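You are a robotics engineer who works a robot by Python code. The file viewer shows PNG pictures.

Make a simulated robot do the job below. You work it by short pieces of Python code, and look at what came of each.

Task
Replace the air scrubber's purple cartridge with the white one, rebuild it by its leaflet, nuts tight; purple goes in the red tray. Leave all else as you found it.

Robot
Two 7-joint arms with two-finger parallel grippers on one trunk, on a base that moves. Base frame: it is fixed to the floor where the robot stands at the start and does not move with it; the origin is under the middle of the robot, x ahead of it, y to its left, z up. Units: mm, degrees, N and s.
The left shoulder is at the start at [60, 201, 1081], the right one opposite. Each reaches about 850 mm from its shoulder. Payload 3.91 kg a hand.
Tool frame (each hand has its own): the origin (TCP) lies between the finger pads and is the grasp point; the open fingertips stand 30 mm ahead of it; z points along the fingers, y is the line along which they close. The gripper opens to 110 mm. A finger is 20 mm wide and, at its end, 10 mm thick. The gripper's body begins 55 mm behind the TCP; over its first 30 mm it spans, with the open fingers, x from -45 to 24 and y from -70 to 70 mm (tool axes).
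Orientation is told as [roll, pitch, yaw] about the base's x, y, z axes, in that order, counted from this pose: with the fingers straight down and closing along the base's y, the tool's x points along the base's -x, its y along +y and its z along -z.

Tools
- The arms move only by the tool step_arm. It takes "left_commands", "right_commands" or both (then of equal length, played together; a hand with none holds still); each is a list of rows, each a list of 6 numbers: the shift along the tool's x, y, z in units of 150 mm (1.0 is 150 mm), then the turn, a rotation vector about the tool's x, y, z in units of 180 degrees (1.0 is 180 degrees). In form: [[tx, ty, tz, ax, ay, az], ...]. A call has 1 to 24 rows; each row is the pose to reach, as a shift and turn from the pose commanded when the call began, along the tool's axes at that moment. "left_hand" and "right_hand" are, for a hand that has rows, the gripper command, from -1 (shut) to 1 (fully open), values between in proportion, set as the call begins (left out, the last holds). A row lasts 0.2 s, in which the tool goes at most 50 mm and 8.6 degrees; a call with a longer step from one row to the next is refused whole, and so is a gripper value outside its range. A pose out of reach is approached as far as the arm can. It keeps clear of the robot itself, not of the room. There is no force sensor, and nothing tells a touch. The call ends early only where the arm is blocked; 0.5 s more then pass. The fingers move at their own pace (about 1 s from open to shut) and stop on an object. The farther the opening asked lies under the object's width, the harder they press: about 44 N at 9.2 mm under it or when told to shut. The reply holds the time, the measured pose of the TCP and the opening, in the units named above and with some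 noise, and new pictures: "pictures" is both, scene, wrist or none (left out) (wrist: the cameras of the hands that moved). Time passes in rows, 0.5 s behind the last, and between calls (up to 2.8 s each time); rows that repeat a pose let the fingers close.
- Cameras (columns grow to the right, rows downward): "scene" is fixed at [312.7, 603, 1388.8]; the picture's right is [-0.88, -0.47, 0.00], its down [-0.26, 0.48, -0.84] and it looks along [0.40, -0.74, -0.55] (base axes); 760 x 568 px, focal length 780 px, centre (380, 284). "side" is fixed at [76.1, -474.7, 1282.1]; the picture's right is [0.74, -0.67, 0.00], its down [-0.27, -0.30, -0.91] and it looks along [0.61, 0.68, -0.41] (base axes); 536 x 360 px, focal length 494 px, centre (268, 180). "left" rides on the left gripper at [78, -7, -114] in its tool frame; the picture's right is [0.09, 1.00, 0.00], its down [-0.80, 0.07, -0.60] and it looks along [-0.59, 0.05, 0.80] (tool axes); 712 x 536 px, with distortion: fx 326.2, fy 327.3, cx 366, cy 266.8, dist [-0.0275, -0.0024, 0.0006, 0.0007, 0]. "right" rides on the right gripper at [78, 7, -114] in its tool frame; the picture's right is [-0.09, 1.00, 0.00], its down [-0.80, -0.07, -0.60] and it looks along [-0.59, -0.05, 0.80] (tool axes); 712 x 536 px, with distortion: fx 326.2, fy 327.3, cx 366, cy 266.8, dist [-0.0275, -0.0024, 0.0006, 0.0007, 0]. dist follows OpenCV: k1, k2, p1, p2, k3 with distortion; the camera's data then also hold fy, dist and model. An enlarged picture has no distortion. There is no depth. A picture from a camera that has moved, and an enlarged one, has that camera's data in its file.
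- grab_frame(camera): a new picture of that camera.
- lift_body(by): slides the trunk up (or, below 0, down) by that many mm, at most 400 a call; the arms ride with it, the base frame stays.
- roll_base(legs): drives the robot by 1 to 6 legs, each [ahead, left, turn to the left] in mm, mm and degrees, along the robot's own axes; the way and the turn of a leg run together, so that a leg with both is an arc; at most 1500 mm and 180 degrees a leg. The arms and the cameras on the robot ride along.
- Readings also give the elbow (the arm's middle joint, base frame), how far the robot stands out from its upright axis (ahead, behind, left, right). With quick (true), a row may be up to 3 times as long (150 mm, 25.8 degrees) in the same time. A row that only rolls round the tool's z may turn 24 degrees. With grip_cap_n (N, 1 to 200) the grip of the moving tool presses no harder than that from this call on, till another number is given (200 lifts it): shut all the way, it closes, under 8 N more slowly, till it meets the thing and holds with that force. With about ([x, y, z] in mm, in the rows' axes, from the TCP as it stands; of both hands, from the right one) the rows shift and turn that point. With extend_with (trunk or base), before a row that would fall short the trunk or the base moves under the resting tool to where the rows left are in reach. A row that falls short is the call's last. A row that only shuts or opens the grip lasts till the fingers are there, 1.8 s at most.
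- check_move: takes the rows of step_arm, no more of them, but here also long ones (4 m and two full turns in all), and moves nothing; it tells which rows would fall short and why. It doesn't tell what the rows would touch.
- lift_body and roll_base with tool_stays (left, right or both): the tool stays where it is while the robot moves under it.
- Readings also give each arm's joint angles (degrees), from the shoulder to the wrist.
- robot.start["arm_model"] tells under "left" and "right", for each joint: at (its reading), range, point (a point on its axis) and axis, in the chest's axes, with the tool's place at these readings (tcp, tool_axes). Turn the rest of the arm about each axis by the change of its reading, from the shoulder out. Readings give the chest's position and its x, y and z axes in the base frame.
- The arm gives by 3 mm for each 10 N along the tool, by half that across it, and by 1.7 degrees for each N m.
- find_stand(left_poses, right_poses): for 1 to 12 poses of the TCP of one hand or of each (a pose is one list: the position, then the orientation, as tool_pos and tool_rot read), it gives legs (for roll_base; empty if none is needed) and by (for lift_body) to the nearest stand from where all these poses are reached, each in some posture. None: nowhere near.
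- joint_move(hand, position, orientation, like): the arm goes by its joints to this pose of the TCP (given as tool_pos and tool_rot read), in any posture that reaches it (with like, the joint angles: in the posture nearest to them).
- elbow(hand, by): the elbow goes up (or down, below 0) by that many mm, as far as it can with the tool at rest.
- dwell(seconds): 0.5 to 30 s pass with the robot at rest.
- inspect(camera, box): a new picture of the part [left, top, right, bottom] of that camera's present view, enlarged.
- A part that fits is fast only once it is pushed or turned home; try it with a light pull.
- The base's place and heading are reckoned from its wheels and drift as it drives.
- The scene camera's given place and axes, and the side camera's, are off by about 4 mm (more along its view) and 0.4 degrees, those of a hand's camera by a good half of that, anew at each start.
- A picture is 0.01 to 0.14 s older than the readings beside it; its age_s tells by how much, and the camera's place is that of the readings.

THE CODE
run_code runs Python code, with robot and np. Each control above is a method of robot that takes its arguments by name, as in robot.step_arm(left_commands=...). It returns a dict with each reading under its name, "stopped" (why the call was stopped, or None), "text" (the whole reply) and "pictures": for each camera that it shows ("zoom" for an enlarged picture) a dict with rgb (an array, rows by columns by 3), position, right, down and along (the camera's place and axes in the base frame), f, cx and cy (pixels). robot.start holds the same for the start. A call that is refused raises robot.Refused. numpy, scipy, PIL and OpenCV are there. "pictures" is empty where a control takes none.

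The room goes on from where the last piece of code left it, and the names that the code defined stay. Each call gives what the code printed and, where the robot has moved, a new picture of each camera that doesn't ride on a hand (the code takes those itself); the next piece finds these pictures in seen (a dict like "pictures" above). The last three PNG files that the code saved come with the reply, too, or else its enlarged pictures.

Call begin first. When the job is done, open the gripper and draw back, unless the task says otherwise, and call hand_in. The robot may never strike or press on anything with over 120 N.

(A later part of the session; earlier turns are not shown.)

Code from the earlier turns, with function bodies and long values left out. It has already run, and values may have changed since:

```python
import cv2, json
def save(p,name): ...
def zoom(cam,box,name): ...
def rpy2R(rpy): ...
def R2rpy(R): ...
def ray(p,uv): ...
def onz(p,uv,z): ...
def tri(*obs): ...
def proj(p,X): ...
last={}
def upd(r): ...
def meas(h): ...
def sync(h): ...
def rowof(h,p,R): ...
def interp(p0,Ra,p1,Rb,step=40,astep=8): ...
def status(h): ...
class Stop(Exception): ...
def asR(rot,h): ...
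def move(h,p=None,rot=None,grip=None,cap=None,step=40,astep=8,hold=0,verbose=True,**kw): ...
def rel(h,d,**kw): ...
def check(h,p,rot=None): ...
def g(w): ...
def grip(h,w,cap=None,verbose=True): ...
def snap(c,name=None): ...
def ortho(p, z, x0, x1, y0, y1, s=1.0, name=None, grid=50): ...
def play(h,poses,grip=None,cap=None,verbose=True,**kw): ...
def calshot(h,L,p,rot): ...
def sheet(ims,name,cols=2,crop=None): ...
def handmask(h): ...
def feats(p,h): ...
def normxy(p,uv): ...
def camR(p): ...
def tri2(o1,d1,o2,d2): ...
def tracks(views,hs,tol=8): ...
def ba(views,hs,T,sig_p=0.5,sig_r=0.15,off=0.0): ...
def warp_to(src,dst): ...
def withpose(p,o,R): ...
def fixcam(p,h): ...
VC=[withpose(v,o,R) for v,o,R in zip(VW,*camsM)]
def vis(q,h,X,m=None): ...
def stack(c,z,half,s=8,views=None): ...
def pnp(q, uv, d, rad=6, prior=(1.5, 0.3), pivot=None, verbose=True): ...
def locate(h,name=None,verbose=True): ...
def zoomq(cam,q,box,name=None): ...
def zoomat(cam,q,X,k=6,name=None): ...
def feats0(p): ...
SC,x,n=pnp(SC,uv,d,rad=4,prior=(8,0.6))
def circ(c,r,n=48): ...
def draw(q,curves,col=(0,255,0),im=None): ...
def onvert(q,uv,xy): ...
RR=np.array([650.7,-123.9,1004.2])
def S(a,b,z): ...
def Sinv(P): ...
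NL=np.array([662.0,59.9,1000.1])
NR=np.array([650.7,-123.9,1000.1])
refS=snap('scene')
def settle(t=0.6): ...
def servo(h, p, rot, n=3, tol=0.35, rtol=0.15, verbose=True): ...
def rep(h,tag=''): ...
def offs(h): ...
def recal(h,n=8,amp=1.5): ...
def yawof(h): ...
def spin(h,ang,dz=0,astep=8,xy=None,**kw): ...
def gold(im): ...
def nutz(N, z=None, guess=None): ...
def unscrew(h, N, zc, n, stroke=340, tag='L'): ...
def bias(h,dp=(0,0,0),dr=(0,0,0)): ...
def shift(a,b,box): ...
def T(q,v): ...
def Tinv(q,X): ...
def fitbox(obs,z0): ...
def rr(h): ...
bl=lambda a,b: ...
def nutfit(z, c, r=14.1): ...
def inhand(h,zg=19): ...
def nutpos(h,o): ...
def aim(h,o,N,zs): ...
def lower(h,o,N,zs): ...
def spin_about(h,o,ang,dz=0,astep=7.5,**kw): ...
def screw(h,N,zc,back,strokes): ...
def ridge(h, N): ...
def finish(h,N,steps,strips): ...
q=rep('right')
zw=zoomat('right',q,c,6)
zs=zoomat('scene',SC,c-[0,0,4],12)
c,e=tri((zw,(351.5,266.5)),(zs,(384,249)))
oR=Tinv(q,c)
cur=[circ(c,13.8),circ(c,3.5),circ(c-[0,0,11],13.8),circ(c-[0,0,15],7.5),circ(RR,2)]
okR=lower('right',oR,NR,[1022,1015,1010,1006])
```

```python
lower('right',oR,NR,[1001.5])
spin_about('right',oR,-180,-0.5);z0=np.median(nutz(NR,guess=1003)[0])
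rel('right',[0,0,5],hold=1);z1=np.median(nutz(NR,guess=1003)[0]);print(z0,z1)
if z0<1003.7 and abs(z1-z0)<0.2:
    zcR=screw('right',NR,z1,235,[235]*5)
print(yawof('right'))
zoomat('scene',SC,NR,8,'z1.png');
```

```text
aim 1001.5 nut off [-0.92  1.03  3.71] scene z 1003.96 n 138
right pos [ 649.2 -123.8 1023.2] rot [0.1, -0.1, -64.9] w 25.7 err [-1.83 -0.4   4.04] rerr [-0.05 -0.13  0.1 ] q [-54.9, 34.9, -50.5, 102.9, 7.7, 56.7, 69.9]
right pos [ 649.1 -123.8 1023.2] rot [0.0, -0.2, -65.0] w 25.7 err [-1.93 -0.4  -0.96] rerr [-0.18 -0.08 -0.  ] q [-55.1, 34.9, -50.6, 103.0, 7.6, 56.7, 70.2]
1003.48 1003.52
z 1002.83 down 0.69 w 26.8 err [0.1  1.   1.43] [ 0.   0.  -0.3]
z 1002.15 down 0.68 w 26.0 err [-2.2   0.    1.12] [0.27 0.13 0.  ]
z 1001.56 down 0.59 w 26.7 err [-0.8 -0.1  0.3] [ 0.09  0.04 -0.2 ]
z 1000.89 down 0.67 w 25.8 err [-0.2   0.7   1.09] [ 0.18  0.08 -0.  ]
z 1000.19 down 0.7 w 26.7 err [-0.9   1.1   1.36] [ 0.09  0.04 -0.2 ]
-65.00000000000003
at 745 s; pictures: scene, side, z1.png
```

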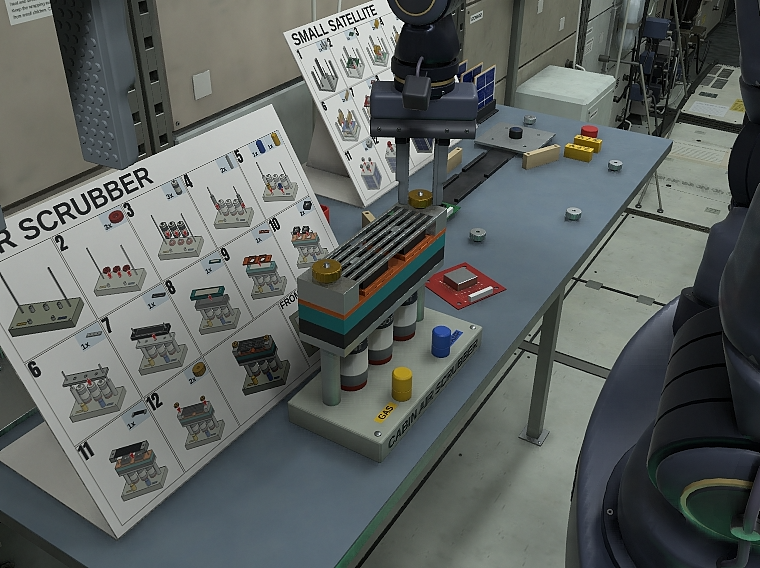

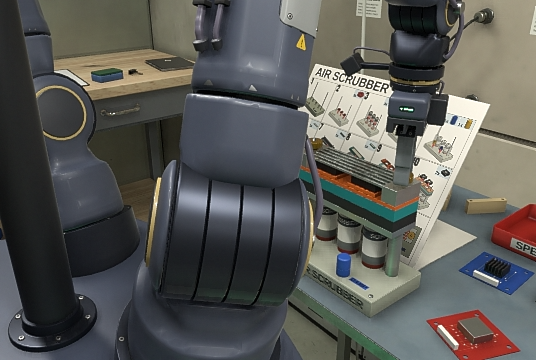

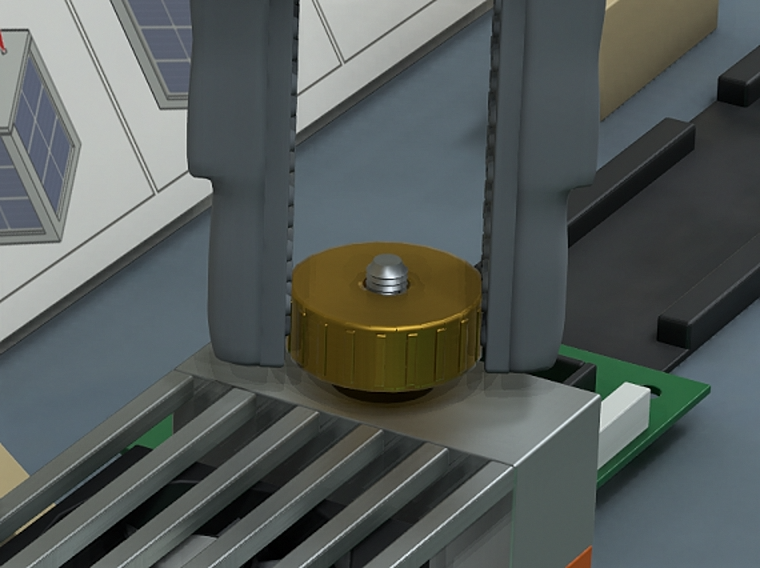

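```python
grip('right',44,verbose=False);move('right',[NR[0]+0.5,NR[1]-0.4,1018.2],verbose=False);spin('right',215,0,astep=22,verbose=False);grip('right',0)
strips=[];z=finish('right',NR,[50,50,25,25]+[7]*11,strips)
sheet(strips,'s.png',1)
```

```text
right pos [ 650.6 -124.5 1019.3] rot [-0.2, 0.2, 150.0] w 26.9 err [-0.6 -0.2  1.1] rerr [ 0.07 -0.27  0.  ] q [-16.5, 26.0, 1.5, 103.2, -23.0, 59.0, -118.8]
50 yaw 100 lag [-0.06 -0.21  0.1 ] true lag 0.05 w 26.9 z 1000.07 err [-2.   -0.7   0.87]
100 yaw 50 lag [-0.08  0.06  0.2 ] true lag 0.19 w 26.9 z 1000.16 err [-0.9  -0.3   0.84]
125 yaw 25 lag [-0.04  0.31  0.1 ] true lag 0.11 w 26.9 z nan err [-1.1   0.1   0.77]
150 yaw 0 lag [-0.   0.4  0.2] true lag 0.17 w 26.9 z 999.88 err [-2.1  -0.2   0.01]
157 yaw -7 lag [-0.06  0.31 -0.1 ] true lag -0.15 w 26.9 z 999.06 err [-2.1  -0.1   0.02]
164 yaw -14 lag [0.17 0.27 0.1 ] true lag 0.22 w 26.9 z 999.75 err [-2.1   0.1   0.03]
171 yaw -21 lag [0.01 0.32 0.2 ] true lag 0.16 w 26.9 z 999.78 err [-2.1   0.2  -0.06]
178 yaw -28 lag [ 0.19  0.35 -0.1 ] true lag 0.02 w 26.9 z 999.84 err [-2.    0.3  -0.05]
185 yaw -35 lag [0.17 0.25 0.  ] true lag 0.07 w 26.9 z 999.77 err [-1.7   0.8  -0.54]
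192 yaw -42 lag [0.2  0.22 0.2 ] true lag 0.24 w 26.9 z 999.77 err [-1.6   0.9  -0.53]
199 yaw -49 lag [0.22 0.06 0.3 ] true lag 0.38 w 26.9 z 999.77 err [-1.6   0.9  -0.52]
206 yaw -56 lag [0.25 0.17 0.  ] true lag 0.03 w 26.9 z 999.74 err [-1.4   1.   -0.51]
213 yaw -63 lag [0.62 0.32 0.  ] true lag -0.0 w 26.9 z 999.77 err [-1.2  0.9 -0.5]
220 yaw -70 lag [0.28 0.1  0.4 ] true lag 0.43 w 26.9 z 999.74 err [-1.2   1.   -0.49]
227 yaw -77 lag [0.42 0.41 0.4 ] true lag 0.48 w 26.9 z 999.74 err [-1.6   1.6   0.52]
at 775 s; pictures: scene, side, s.png
```

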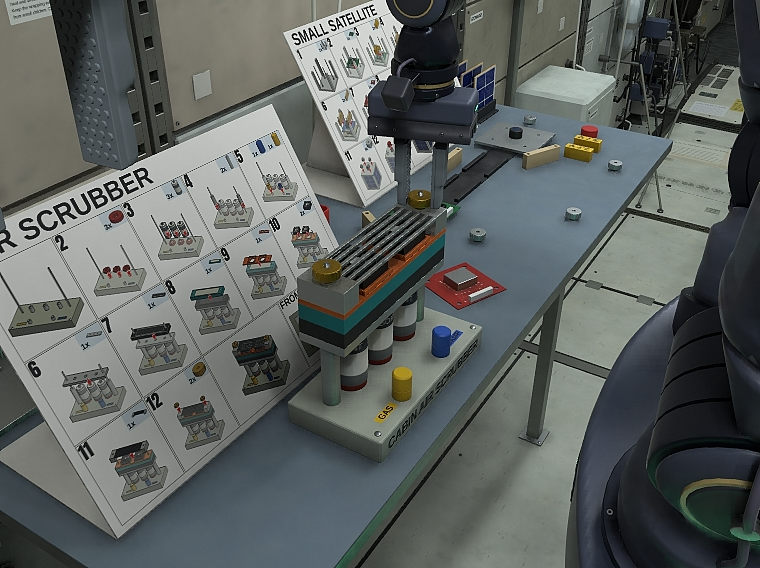

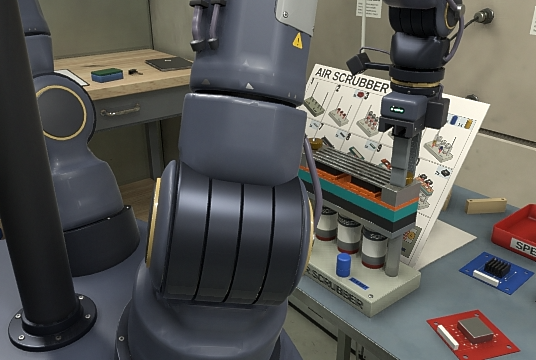

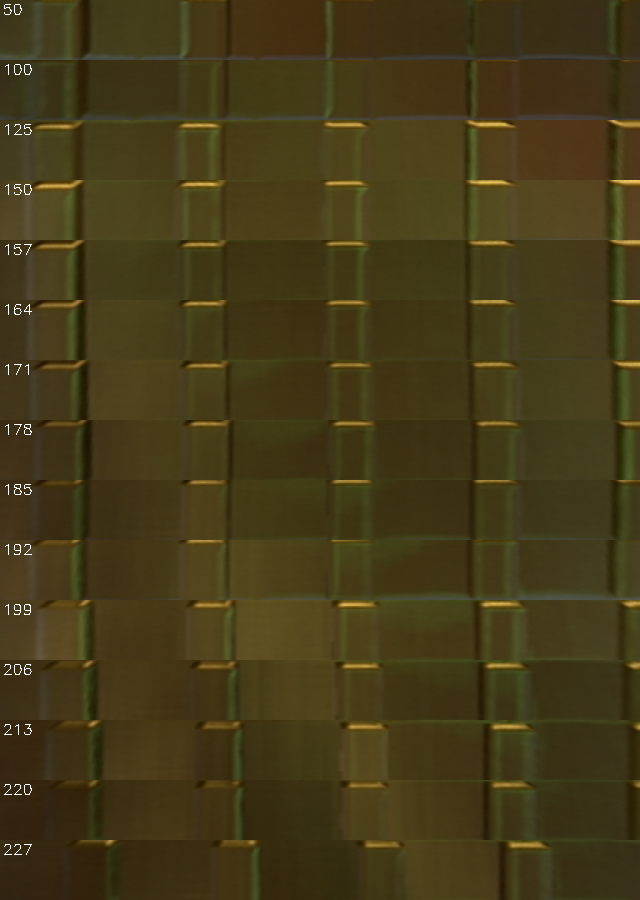

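```python
strips=strips[-1:];z=finish('right',NR,[7]*10,strips)
sheet(strips,'s.png',1)
```

```text
7 yaw -84 lag [ 0.3   0.03 -0.1 ] true lag -0.06 w 26.6 z 999.74 err [-1.4  -0.4   0.52]
14 yaw -91 lag [ 0.2  0.2 -0.2] true lag -0.2 w 26.0 z 999.74 err [-1.4  -0.8   0.43]
21 yaw -98 lag [0.13 0.18 0.3 ] true lag 0.31 w 25.5 z 999.65 err [-1.5  -0.5   0.54]
28 yaw -105 lag [0.15 0.17 0.3 ] true lag 0.28 w 25.5 z 999.7 err [-1.7  -0.5   0.55]
35 yaw -112 lag [-0.02  0.22  0.3 ] true lag 0.35 w 25.5 z 999.71 err [-1.8  -0.3   0.56]
42 yaw -119 lag [0.1  0.18 0.9 ] true lag 0.89 w 25.9 z 999.77 err [-1.7   0.    0.67]
49 yaw -126 lag [ 0.08 -0.06  0.5 ] true lag 0.54 w 26.7 z 998.75 err [-0.8   0.7   0.78]
56 yaw -133 lag [0.28 0.01 0.2 ] true lag 0.23 w 26.6 z 991.96 err [-1.2   0.3   0.89]
63 yaw -140 lag [0.23 0.19 0.2 ] true lag 0.21 w 26.7 z nan err [-1.3  0.   0.9]
70 yaw -147 lag [ 0.36 -0.   -0.2 ] true lag -0.13 w 26.1 z nan err [-0.9   0.3   0.91]
at 787 s; pictures: scene, side, s.png
```

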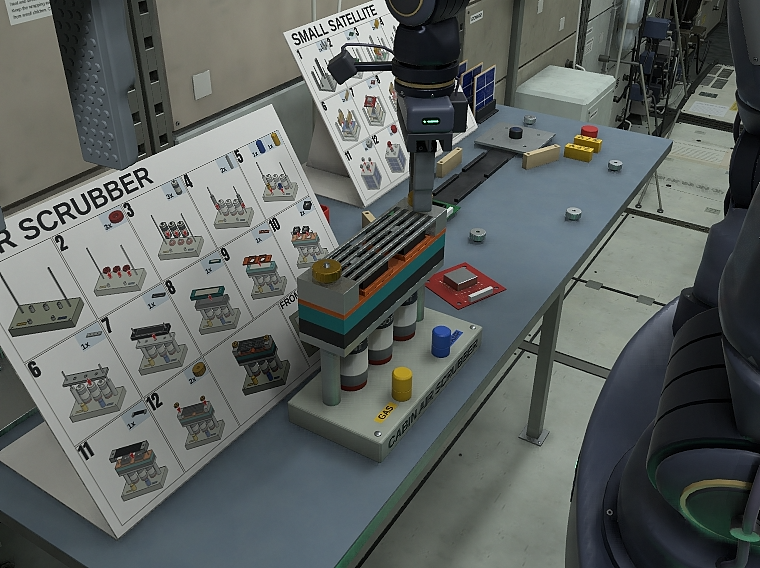

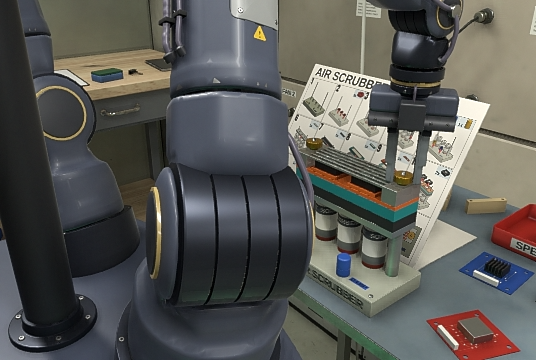

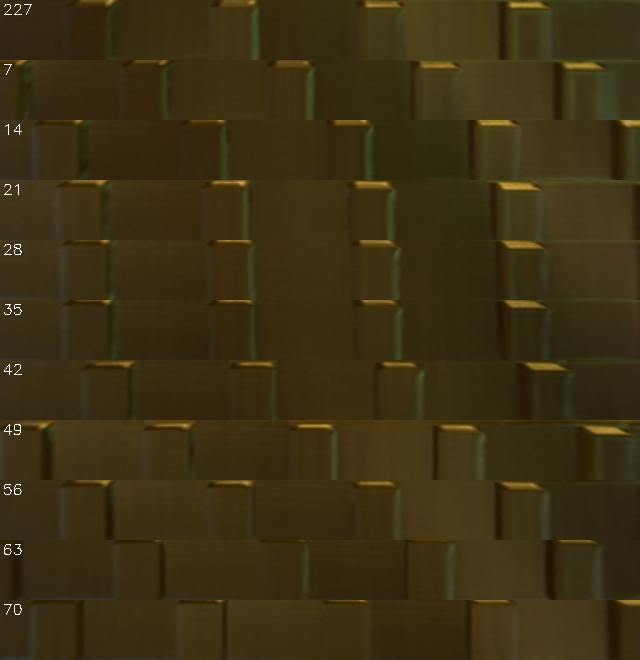

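```python
grip('right',50,verbose=False);rel('right',[0,0,70],step=15,verbose=False);spin('right',147,0,astep=20,verbose=False)
move('right',[720,-250,1130],[0,0,0],verbose=False);qf=locate('right','right.png')
move('right',[560,-400,1180],[0,0,0],verbose=False)
move('left',[600,200,1150],[0,0,-20],grip=g(44),verbose=False);move('left',[NL[0],NL[1],1060],[0,0,-20],verbose=False)
E=[]
for zz in(1050,1044,1038,1033):
    move('left',[NL[0],NL[1],zz],hold=1,verbose=False);E.append(offs('left')[0])
m=np.mean(E,0);print(m);bias('left',m[:3])
move('left',[NL[0],NL[1],1019],step=5,hold=1);grip('left',0)
strips=[];z=finish('left',NL,[1]+[7]*8,strips)
grip('left',50,verbose=False);rel('left',[0,0,70],step=15,verbose=False)
sheet(strips,'s.png',1)
```

```text
locate n 373 / 417 med 0.28 corr [-1.19 -0.34 -1.57  0.03  0.01 -0.03]
 true right [ 718.01 -250.34 1131.43] [0.13 0.21 0.07]
[ 0.62 -0.62  0.8   0.02  0.02  0.15]
left pos [ 661.5   61.  1018.9] rot [0.0, 0.1, -19.9] w 43.9 err [-0.5  1.1 -0.1] rerr [0.03 0.09 0.1 ] q [-19.9, 33.2, 7.5, 96.8, -25.2, 62.1, 20.7]
left pos [ 661.1   60.5 1018.9] rot [-0.1, 0.1, -19.8] w 26.1 err [-0.9  0.6 -0.1] rerr [-0.06  0.13  0.2 ] q [-19.9, 33.1, 7.5, 97.0, -25.1, 61.9, 20.9]
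1 yaw -21 lag [-0.15  0.16  1.2 ] true lag 1.22 w 26.1 z 999.68 err [-0.9  0.7 -0.1]
8 yaw -28 lag [-0.   -0.22  0.7 ] true lag 0.67 w 26.6 z 999.68 err [-0.4  -0.6  -0.59]
15 yaw -35 lag [-0.16  0.11  0.3 ] true lag 0.37 w 26.8 z 999.68 err [-0.2  -0.7  -0.68]
22 yaw -42 lag [-0.13 -0.15 -0.  ] true lag 0.03 w 26.5 z 999.68 err [-0.4  -0.6  -0.77]
29 yaw -49 lag [0.23 0.2  0.1 ] true lag 0.12 w 25.8 z 999.68 err [-0.6  -0.4  -0.76]
36 yaw -56 lag [-0.25  0.19  1.1 ] true lag 1.04 w 25.9 z 999.68 err [-0.1  -0.9  -0.75]
43 yaw -63 lag [-0.09  0.18  0.8 ] true lag 0.89 w 26.6 z 999.68 err [-0.3  -0.7  -0.64]
50 yaw -70 lag [-0.28 -0.1   0.6 ] true lag 0.59 w 26.8 z 999.68 err [-0.4  -0.6  -0.63]
57 yaw -77 lag [ 0.12 -0.07  0.2 ] true lag 0.27 w 26.6 z 999.68 err [-0.3   1.4  -0.42]
at 816 s; pictures: scene, side, right.png, s.png
```

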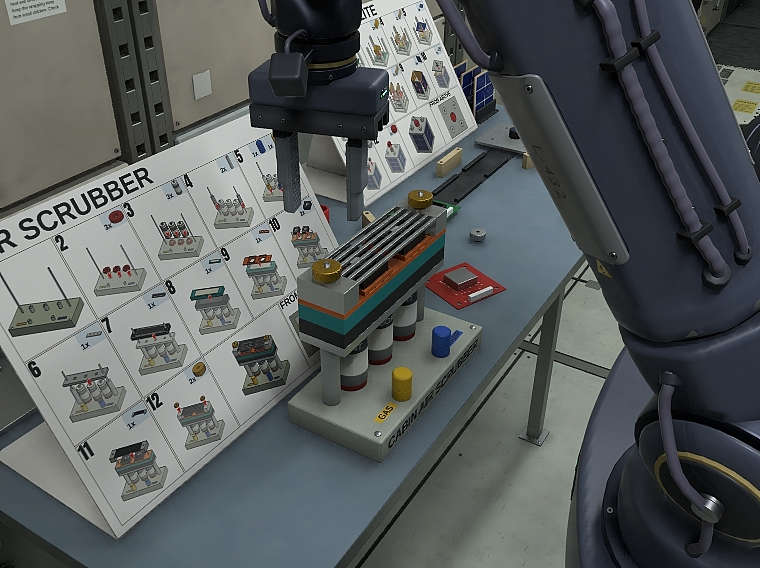

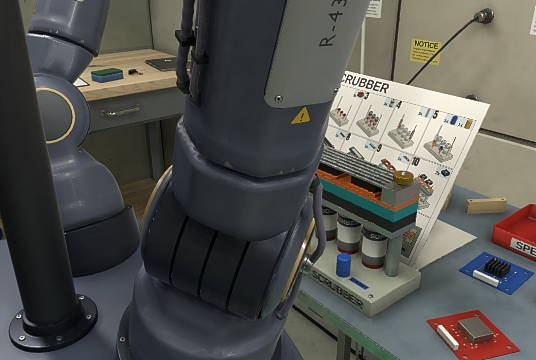

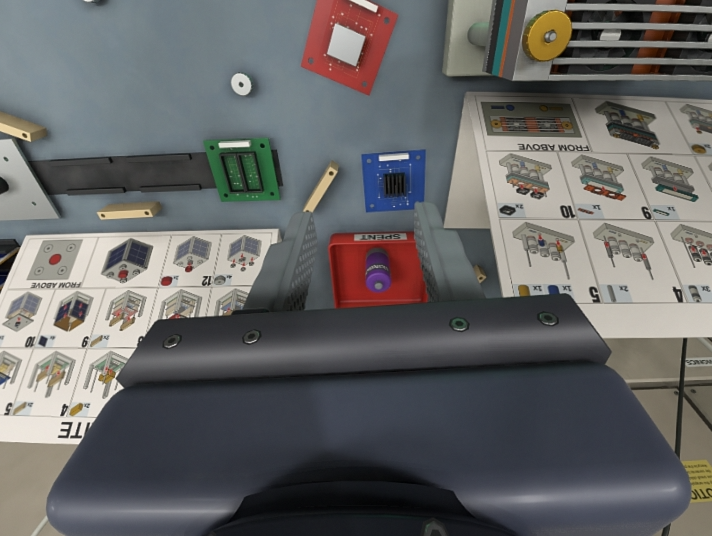

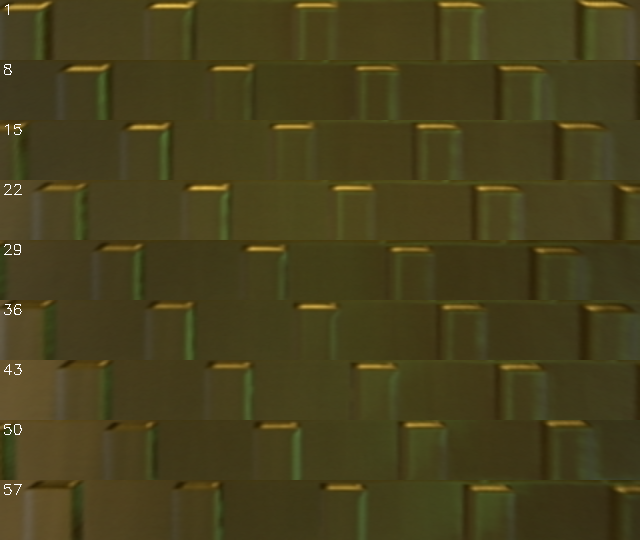

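```python
move('left',[640,-25,1100],[0,0,0],grip=1.0,verbose=False);q=locate('left')
a=ortho(q,975,610,705,-160,95,4,grid=0);b=ortho(VC[1],975,610,705,-160,95,4,grid=0)
sheet([a,b],'s.png',1)
move('left',[560,250,1200],verbose=False);move('left',[530,440,1300],verbose=False)
move('right',[520,-400,1200],grip=1.0);settle(3)
now=snap('scene');print(nutz(NL)[0],nutz(NR)[0])
d=cv2.absdiff(cv2.GaussianBlur(now['rgb'],(0,0),1),cv2.GaussianBlur(refS['rgb'],(0,0),1)).astype(int)*3
zz=zoomat('scene',SC,S(-20,0,910),2.4)
sheet([np.clip(d,0,255).astype(np.uint8),zz],'s2.png');print(last['left_width'],last['right_width'])
```

```text
locate n 345 / 377 med 0.19 corr [-1.48  0.22 -1.51  0.03  0.09  0.05]
 true left [ 637.72  -23.18 1097.99] [ 0.33 -0.11  0.45]
right pos [ 518.4 -400.8 1201.6] rot [0.2, -0.2, 0.0] w 110.1 err [-1.6 -0.8  1.6] rerr [ 0.2 -0.2  0. ] q [-34.7, -14.4, -40.0, 92.8, -29.0, 95.7, -8.0]
[999.68 999.66 999.76 999.72 999.8 ] [999.6  999.65 999.75 999.63 999.7 ]
109.8 110.1
at 827 s; pictures: scene, side, s.png, s2.png
```

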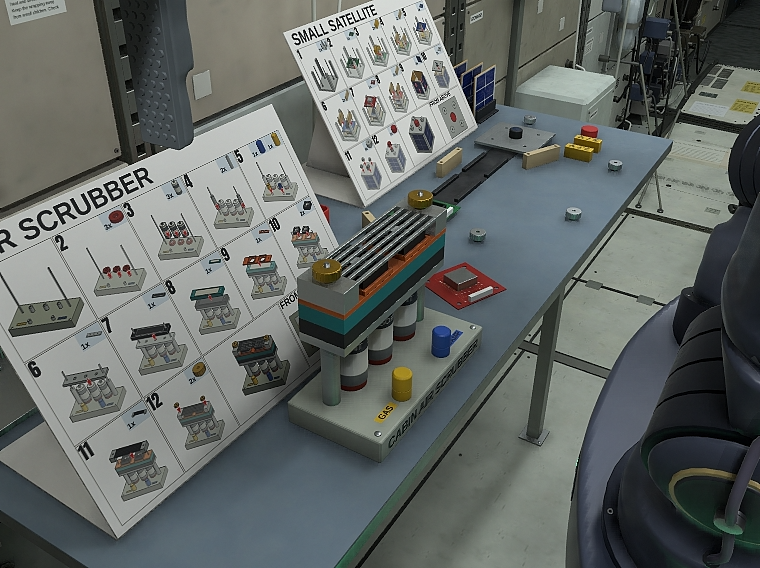

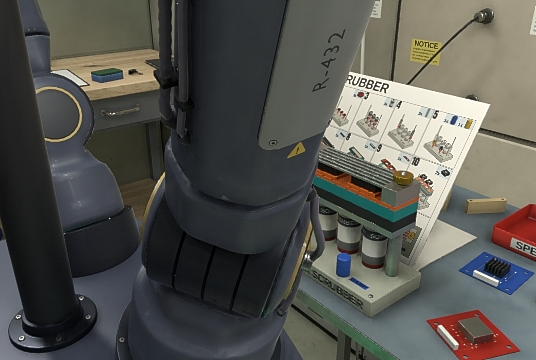

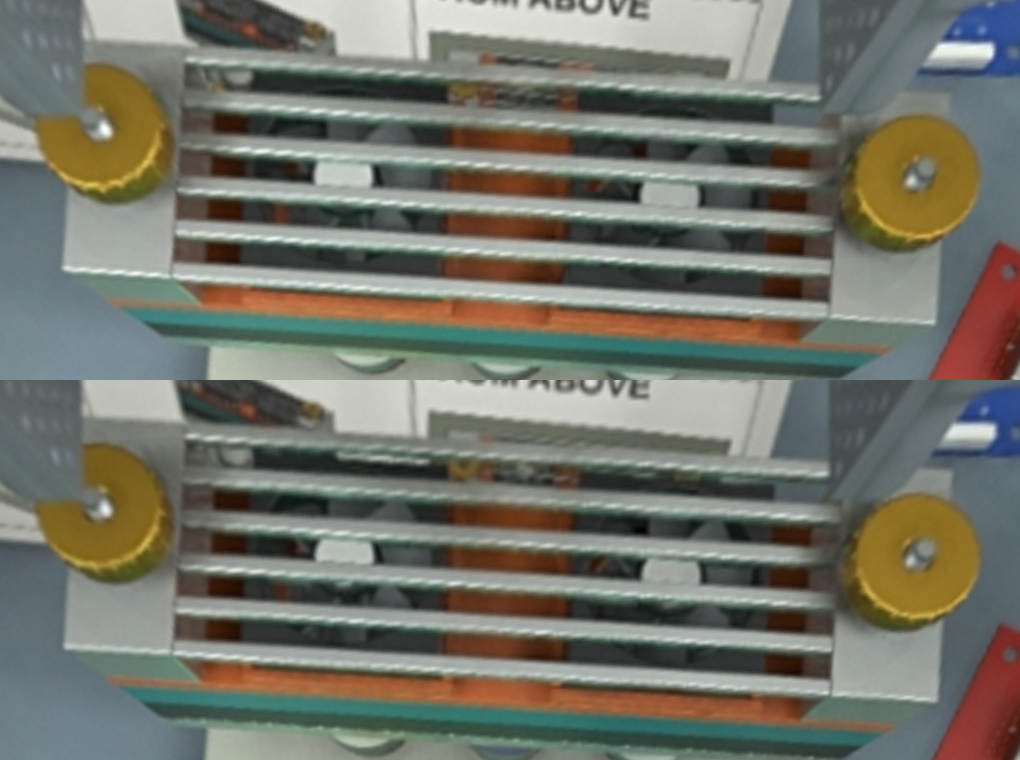

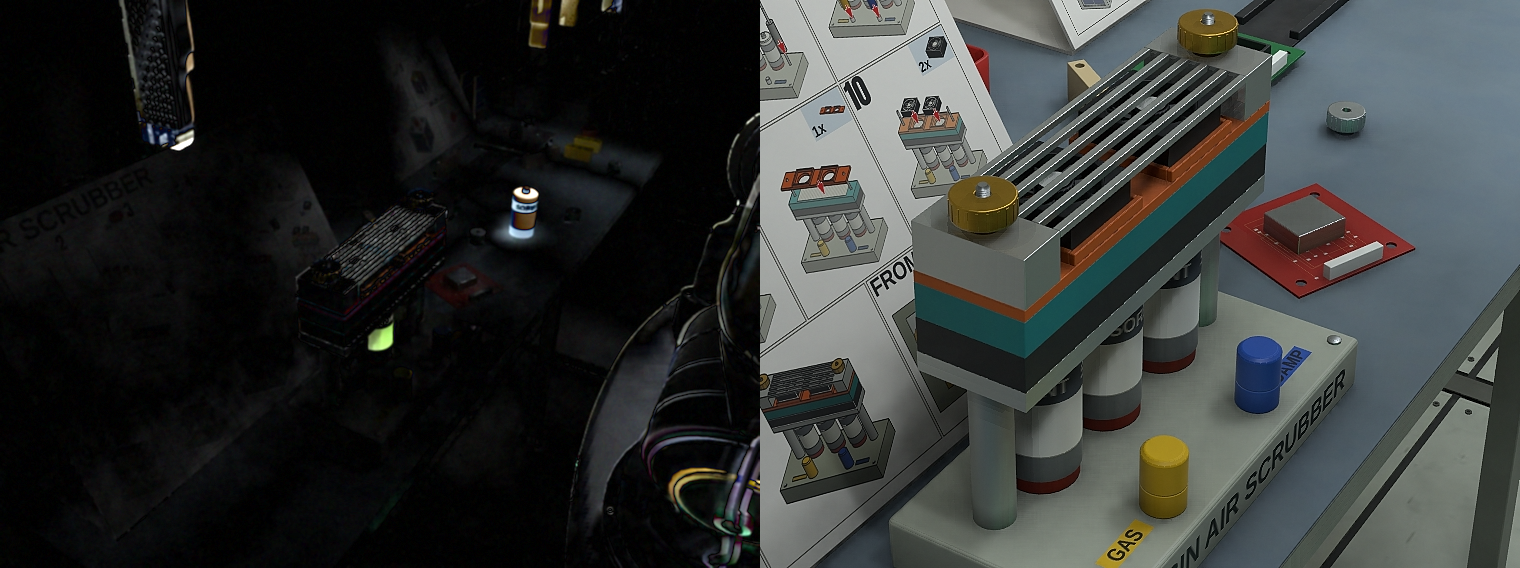

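Request:
hand_in()

```text
Handed in.
```

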